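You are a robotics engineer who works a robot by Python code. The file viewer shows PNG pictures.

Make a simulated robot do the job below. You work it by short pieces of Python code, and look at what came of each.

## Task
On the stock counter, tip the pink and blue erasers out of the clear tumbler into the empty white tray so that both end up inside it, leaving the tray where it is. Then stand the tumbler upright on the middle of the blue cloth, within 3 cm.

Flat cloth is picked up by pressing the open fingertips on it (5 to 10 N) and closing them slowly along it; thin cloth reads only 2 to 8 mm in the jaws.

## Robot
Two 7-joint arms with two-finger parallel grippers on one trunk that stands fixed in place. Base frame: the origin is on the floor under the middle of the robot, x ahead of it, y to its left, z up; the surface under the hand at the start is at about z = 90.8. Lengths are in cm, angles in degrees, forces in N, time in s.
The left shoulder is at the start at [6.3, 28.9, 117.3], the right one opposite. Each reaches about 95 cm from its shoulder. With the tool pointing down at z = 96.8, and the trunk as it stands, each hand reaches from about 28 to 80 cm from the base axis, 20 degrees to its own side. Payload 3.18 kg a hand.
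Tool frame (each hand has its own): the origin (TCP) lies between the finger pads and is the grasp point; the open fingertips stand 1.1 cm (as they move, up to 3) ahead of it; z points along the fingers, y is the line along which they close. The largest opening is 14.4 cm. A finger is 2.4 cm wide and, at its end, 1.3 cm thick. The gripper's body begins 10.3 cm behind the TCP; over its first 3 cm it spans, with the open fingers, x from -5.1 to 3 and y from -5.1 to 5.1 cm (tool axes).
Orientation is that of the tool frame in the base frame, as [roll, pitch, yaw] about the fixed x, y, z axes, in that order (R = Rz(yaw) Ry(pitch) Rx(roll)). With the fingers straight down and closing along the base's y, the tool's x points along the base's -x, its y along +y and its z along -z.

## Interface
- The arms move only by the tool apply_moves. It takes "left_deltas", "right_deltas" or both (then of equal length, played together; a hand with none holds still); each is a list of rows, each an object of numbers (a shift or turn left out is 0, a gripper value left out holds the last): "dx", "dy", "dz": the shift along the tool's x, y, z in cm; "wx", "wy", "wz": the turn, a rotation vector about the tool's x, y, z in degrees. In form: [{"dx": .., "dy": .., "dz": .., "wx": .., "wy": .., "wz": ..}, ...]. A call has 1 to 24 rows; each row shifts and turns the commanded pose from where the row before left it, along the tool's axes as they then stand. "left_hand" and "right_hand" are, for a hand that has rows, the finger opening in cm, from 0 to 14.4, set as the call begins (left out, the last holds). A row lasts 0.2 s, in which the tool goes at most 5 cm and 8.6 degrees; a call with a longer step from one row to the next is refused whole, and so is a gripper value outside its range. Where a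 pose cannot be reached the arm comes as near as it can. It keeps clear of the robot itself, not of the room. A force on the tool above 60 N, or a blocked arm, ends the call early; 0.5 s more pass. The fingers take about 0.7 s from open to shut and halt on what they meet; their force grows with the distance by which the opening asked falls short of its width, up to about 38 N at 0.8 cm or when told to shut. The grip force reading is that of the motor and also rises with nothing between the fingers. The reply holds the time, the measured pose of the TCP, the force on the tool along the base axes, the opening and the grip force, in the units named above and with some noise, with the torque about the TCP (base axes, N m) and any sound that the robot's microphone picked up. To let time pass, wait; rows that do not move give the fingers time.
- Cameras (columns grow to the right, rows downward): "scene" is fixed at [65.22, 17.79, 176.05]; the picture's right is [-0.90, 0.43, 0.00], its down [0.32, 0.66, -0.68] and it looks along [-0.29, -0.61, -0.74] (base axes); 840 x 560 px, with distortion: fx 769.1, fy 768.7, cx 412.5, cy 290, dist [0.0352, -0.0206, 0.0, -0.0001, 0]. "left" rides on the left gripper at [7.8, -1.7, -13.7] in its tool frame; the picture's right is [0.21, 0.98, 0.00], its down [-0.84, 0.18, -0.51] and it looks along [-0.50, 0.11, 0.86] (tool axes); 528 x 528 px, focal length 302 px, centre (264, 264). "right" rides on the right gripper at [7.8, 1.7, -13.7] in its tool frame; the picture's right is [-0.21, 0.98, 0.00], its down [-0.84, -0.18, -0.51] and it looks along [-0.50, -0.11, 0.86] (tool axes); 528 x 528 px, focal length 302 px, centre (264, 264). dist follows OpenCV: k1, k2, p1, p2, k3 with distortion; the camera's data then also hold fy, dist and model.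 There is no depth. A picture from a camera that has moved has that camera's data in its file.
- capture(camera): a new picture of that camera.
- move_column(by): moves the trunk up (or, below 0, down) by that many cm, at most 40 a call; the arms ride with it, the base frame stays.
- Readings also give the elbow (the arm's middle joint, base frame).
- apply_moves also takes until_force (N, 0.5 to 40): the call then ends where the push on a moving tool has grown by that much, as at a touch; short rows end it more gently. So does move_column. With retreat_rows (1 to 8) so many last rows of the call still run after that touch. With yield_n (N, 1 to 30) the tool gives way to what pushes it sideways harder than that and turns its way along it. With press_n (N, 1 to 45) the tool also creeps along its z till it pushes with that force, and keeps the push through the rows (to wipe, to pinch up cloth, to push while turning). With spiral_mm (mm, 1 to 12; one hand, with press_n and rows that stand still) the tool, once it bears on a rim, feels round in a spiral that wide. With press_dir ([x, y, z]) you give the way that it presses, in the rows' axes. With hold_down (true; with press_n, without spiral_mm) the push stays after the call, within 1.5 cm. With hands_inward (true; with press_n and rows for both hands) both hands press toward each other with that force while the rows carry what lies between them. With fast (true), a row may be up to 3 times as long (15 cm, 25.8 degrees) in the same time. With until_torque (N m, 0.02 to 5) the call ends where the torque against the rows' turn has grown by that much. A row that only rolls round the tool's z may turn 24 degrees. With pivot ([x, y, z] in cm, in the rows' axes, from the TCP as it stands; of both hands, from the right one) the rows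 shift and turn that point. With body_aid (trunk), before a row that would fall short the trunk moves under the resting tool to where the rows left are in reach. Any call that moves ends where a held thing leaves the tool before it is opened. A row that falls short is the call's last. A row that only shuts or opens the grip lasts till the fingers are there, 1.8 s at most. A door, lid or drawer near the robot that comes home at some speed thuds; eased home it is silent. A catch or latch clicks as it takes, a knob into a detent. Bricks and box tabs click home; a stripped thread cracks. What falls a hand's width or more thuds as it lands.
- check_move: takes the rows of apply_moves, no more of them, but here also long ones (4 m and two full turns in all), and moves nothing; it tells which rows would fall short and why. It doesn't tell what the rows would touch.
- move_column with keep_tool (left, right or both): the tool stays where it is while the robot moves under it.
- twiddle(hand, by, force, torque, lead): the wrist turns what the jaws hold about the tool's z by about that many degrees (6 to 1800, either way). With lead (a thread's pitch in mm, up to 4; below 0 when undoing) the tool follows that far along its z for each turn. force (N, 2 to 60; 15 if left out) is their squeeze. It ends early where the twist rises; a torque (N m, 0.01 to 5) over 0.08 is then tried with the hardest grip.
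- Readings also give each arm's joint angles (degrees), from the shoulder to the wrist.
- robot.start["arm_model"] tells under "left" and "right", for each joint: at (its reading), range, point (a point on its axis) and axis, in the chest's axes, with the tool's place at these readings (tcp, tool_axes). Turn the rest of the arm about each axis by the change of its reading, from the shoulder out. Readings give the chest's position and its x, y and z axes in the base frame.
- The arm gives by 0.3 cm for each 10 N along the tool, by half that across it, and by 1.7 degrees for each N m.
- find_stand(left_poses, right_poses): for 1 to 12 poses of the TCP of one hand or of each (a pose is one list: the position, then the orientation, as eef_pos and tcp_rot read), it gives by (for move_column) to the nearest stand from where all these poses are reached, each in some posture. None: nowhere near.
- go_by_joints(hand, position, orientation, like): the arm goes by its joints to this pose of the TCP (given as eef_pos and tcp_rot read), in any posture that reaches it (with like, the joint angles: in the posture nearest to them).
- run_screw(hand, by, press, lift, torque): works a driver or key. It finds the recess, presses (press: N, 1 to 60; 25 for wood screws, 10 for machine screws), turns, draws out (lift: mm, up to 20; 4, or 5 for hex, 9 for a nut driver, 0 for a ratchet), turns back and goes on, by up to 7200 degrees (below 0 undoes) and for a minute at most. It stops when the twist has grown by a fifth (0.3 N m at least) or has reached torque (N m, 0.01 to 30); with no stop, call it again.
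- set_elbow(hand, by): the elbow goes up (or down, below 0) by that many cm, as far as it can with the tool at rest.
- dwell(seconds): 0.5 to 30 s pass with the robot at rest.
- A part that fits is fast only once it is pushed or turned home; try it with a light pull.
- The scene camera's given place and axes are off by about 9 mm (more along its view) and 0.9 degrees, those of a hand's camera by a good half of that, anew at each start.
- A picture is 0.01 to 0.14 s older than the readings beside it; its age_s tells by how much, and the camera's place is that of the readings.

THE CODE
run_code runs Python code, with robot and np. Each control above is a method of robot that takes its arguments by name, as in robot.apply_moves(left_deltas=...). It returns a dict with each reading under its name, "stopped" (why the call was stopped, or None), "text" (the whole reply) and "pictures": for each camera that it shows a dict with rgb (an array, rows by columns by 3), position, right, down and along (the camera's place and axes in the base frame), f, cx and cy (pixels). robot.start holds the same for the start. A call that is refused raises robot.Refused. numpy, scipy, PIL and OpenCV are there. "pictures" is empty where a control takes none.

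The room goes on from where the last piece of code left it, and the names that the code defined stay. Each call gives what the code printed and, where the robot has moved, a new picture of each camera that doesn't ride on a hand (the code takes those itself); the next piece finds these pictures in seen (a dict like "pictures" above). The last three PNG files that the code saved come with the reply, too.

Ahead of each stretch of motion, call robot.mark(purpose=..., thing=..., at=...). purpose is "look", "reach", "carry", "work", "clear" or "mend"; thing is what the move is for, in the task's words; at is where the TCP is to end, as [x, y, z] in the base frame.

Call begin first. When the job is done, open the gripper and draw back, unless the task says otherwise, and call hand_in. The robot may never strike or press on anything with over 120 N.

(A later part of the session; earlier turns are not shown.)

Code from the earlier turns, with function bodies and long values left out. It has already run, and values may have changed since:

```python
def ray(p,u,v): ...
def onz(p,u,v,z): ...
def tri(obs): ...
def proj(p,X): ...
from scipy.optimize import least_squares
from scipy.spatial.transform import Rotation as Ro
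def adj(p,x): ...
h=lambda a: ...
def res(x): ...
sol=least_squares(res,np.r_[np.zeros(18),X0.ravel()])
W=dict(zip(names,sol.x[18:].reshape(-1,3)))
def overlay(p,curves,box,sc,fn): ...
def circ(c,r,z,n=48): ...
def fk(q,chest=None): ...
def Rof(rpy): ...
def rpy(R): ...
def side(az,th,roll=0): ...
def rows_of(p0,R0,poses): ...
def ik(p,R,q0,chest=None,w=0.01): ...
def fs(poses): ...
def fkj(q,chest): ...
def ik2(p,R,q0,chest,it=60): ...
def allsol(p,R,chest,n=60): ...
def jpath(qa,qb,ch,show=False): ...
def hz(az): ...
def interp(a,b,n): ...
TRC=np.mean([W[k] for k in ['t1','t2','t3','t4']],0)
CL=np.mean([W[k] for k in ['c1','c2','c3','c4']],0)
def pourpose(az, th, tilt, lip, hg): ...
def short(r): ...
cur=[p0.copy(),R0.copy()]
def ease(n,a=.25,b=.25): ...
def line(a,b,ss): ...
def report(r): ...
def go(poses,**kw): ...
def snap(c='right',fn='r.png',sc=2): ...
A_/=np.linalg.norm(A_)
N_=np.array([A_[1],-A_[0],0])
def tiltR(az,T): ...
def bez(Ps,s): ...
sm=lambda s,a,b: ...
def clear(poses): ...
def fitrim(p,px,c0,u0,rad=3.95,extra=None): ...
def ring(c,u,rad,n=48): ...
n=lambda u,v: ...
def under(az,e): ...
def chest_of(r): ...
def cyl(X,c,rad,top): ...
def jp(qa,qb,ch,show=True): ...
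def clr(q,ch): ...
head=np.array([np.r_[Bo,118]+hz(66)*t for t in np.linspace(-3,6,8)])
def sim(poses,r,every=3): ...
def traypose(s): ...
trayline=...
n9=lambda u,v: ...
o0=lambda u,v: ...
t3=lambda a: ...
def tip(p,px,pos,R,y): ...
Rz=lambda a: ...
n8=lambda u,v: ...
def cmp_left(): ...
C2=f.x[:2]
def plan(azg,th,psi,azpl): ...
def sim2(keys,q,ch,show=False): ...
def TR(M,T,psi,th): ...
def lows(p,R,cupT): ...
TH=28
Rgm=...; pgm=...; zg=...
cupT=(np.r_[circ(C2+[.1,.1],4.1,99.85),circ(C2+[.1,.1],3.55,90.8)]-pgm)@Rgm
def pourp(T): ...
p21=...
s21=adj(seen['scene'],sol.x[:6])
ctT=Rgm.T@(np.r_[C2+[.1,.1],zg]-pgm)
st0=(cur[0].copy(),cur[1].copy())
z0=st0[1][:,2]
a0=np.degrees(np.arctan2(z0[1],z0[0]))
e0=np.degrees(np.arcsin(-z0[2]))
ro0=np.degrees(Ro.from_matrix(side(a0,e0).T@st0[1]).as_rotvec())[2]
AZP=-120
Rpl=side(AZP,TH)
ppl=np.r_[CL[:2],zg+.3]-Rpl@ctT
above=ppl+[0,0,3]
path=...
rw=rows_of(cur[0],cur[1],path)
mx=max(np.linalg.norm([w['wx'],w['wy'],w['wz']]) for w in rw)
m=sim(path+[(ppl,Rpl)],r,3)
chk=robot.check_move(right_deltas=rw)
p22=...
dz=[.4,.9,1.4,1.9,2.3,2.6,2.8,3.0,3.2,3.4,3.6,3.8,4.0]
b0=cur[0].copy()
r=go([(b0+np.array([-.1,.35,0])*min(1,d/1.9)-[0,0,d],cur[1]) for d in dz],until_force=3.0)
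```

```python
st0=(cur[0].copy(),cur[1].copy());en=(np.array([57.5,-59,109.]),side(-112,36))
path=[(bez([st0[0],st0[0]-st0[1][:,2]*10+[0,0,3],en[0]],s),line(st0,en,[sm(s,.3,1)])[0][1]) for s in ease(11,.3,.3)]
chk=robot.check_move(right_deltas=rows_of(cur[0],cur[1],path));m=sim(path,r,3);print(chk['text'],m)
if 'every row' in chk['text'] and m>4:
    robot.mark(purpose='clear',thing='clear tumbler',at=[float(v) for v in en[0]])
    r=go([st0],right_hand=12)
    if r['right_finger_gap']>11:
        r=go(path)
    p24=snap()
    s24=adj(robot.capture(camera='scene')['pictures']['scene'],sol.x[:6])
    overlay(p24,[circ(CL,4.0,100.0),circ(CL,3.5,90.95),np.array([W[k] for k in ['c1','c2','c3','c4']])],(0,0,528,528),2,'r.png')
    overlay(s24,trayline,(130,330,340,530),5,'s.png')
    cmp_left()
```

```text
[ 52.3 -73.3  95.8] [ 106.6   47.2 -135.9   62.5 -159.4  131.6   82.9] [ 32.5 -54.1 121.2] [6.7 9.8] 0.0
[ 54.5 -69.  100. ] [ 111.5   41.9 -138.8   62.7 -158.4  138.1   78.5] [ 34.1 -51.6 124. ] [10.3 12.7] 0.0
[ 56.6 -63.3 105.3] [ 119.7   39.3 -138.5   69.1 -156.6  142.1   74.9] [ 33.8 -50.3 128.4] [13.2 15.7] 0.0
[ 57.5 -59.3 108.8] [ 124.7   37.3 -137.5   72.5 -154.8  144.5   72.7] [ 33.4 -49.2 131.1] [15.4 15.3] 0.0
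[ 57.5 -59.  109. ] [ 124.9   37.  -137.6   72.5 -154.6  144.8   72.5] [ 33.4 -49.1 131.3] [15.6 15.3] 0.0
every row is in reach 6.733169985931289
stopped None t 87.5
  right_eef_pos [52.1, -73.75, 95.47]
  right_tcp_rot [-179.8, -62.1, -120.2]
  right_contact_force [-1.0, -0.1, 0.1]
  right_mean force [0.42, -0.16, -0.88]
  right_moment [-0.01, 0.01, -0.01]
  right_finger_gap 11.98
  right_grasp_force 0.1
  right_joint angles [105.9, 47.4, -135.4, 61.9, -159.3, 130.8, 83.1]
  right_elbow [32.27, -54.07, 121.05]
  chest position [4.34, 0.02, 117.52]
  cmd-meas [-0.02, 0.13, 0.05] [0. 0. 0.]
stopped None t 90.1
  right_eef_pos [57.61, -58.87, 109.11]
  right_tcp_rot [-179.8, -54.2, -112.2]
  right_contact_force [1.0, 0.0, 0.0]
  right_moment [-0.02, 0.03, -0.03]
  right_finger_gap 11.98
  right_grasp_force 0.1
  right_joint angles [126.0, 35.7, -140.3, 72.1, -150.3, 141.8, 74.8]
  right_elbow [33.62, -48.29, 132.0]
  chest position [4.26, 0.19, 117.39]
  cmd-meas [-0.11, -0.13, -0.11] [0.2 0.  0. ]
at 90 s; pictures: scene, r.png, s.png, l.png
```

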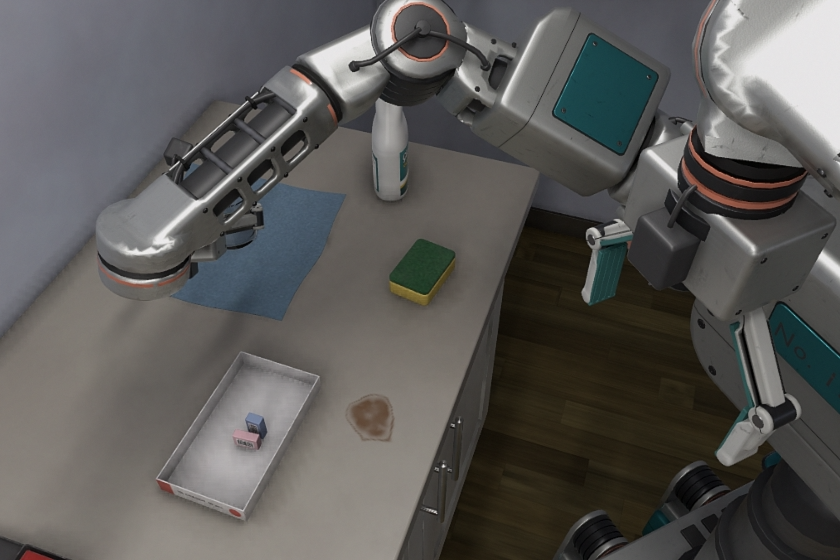

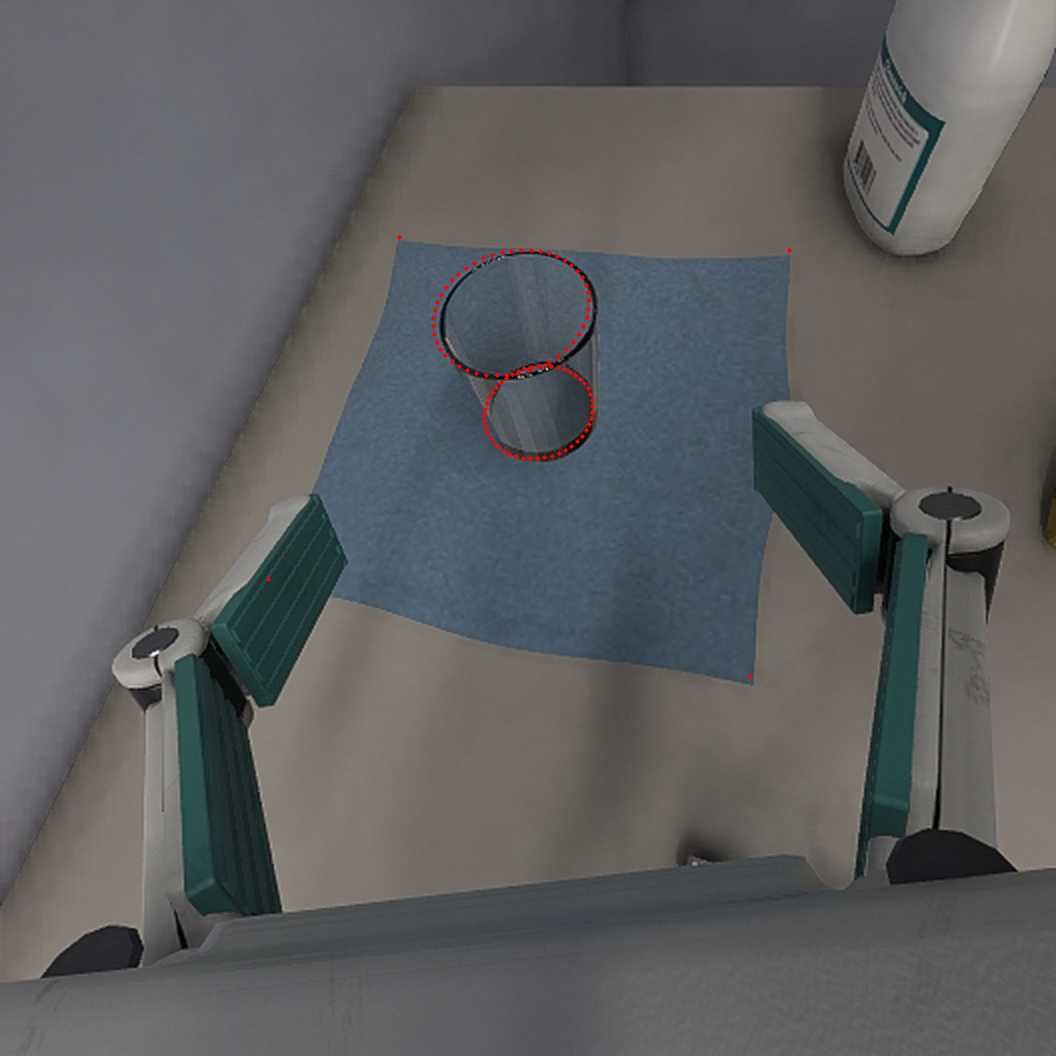

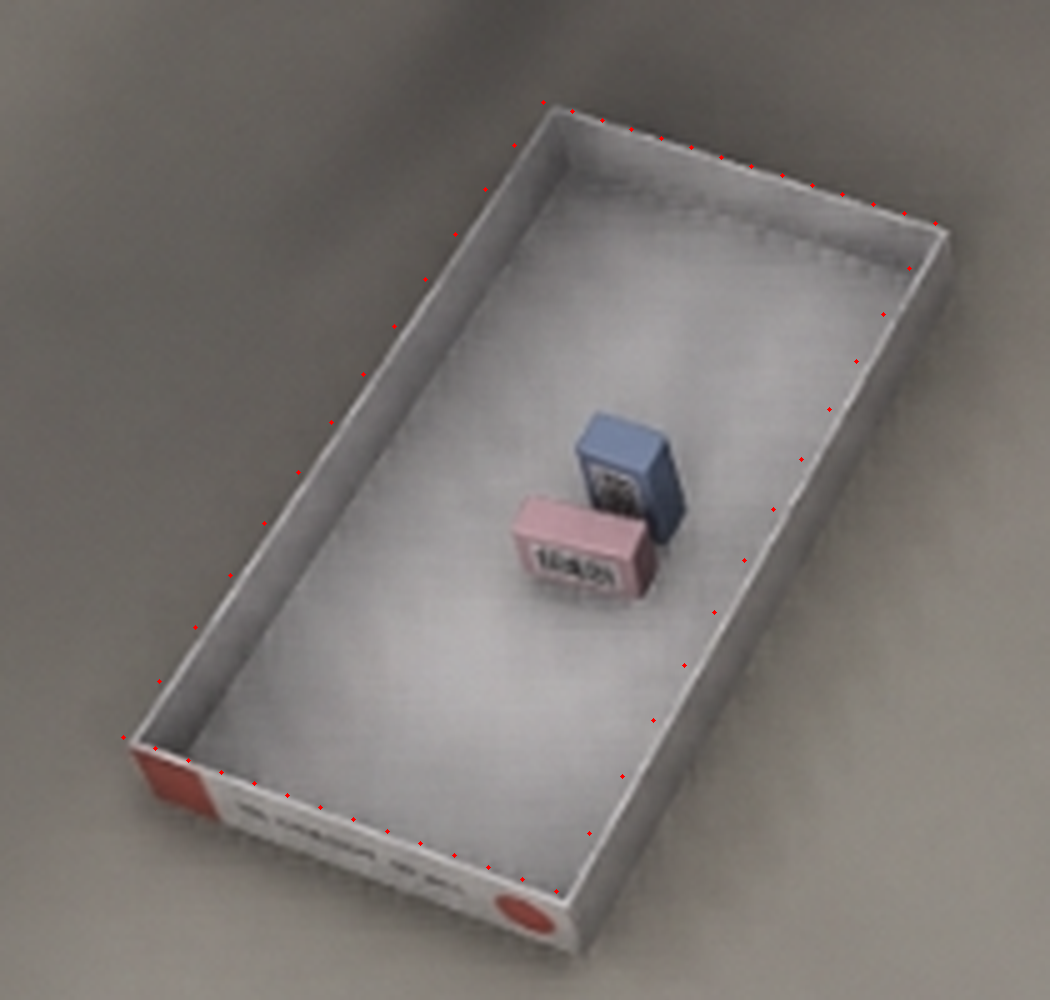

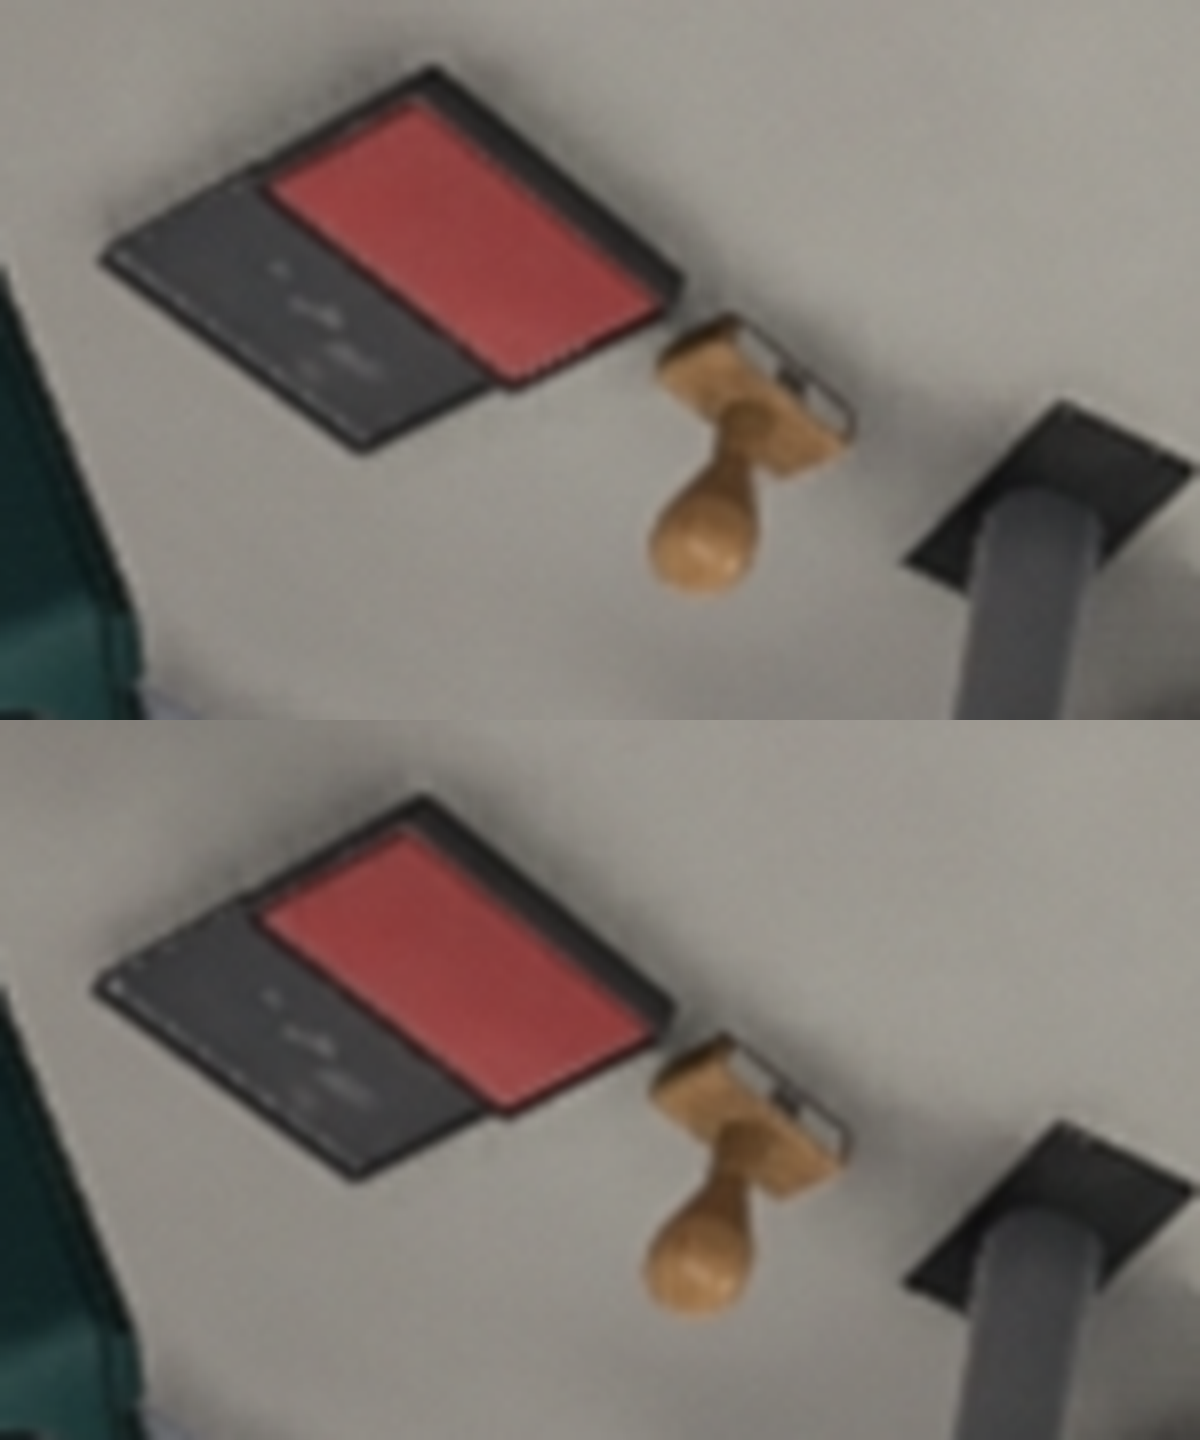

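```python
z5=lambda u,v:(130+u/5,330+v/5)
bb=onz(s24,*z5(666,543),91.05);print('blue foot corner',bb,'in tray axes',(bb-TRC)@A_,(bb-TRC)@N_)
zs=np.arange(92,96,.05);print('blue top z',zs[np.argmin([np.linalg.norm(proj(s24,np.r_[bb[:2],z])[0]-z5(645,476)) for z in zs])])
pb=onz(s24,*z5(640,596),91.05);print('pink foot corner in tray axes',(pb-TRC)@A_,(pb-TRC)@N_)
tn=np.array([onz(s24,*z5(*a),93.3) for a in [(555,107),(948,232),(568,904),(132,743)]]);print('tray shift',np.round(tn.mean(0)-TRC,2).tolist())
rp=np.array([onz(p24,*h(a),100.0) for a in [(441,325),(597,305),(525,251),(510,377),(465,273),(578,347),(578,266),(458,361)]])
f=least_squares(lambda x:np.linalg.norm(rp[:,:2]-x[:2],axis=1)-x[2],[52,-74,4])
cm=(onz(p24,*h((400,240)),91.0)+onz(p24,*h((753,685)),91.0))/2
print('tumbler',f.x,'cloth middle',cm,CL,np.linalg.norm(f.x[:2]-cm[:2]))
```

```text
blue foot corner [ 59.6 -36.4  91. ] in tray axes -0.1398050148335901 -2.789143733767746
blue top z 94.19999999999987
pink foot corner in tray axes 1.4297949556196758 -2.9002240847434946
tray shift [-0.19, 0.33, 0.0]
tumbler [ 51.8 -73.7   4. ] cloth middle [ 52.2 -73.7  91. ] [ 52.1 -73.9  91.1] 0.3901883469261636
at 90 s; pictures: none, as the robot has not moved
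```

Request:
hand_in()

```text
Handed in.
```

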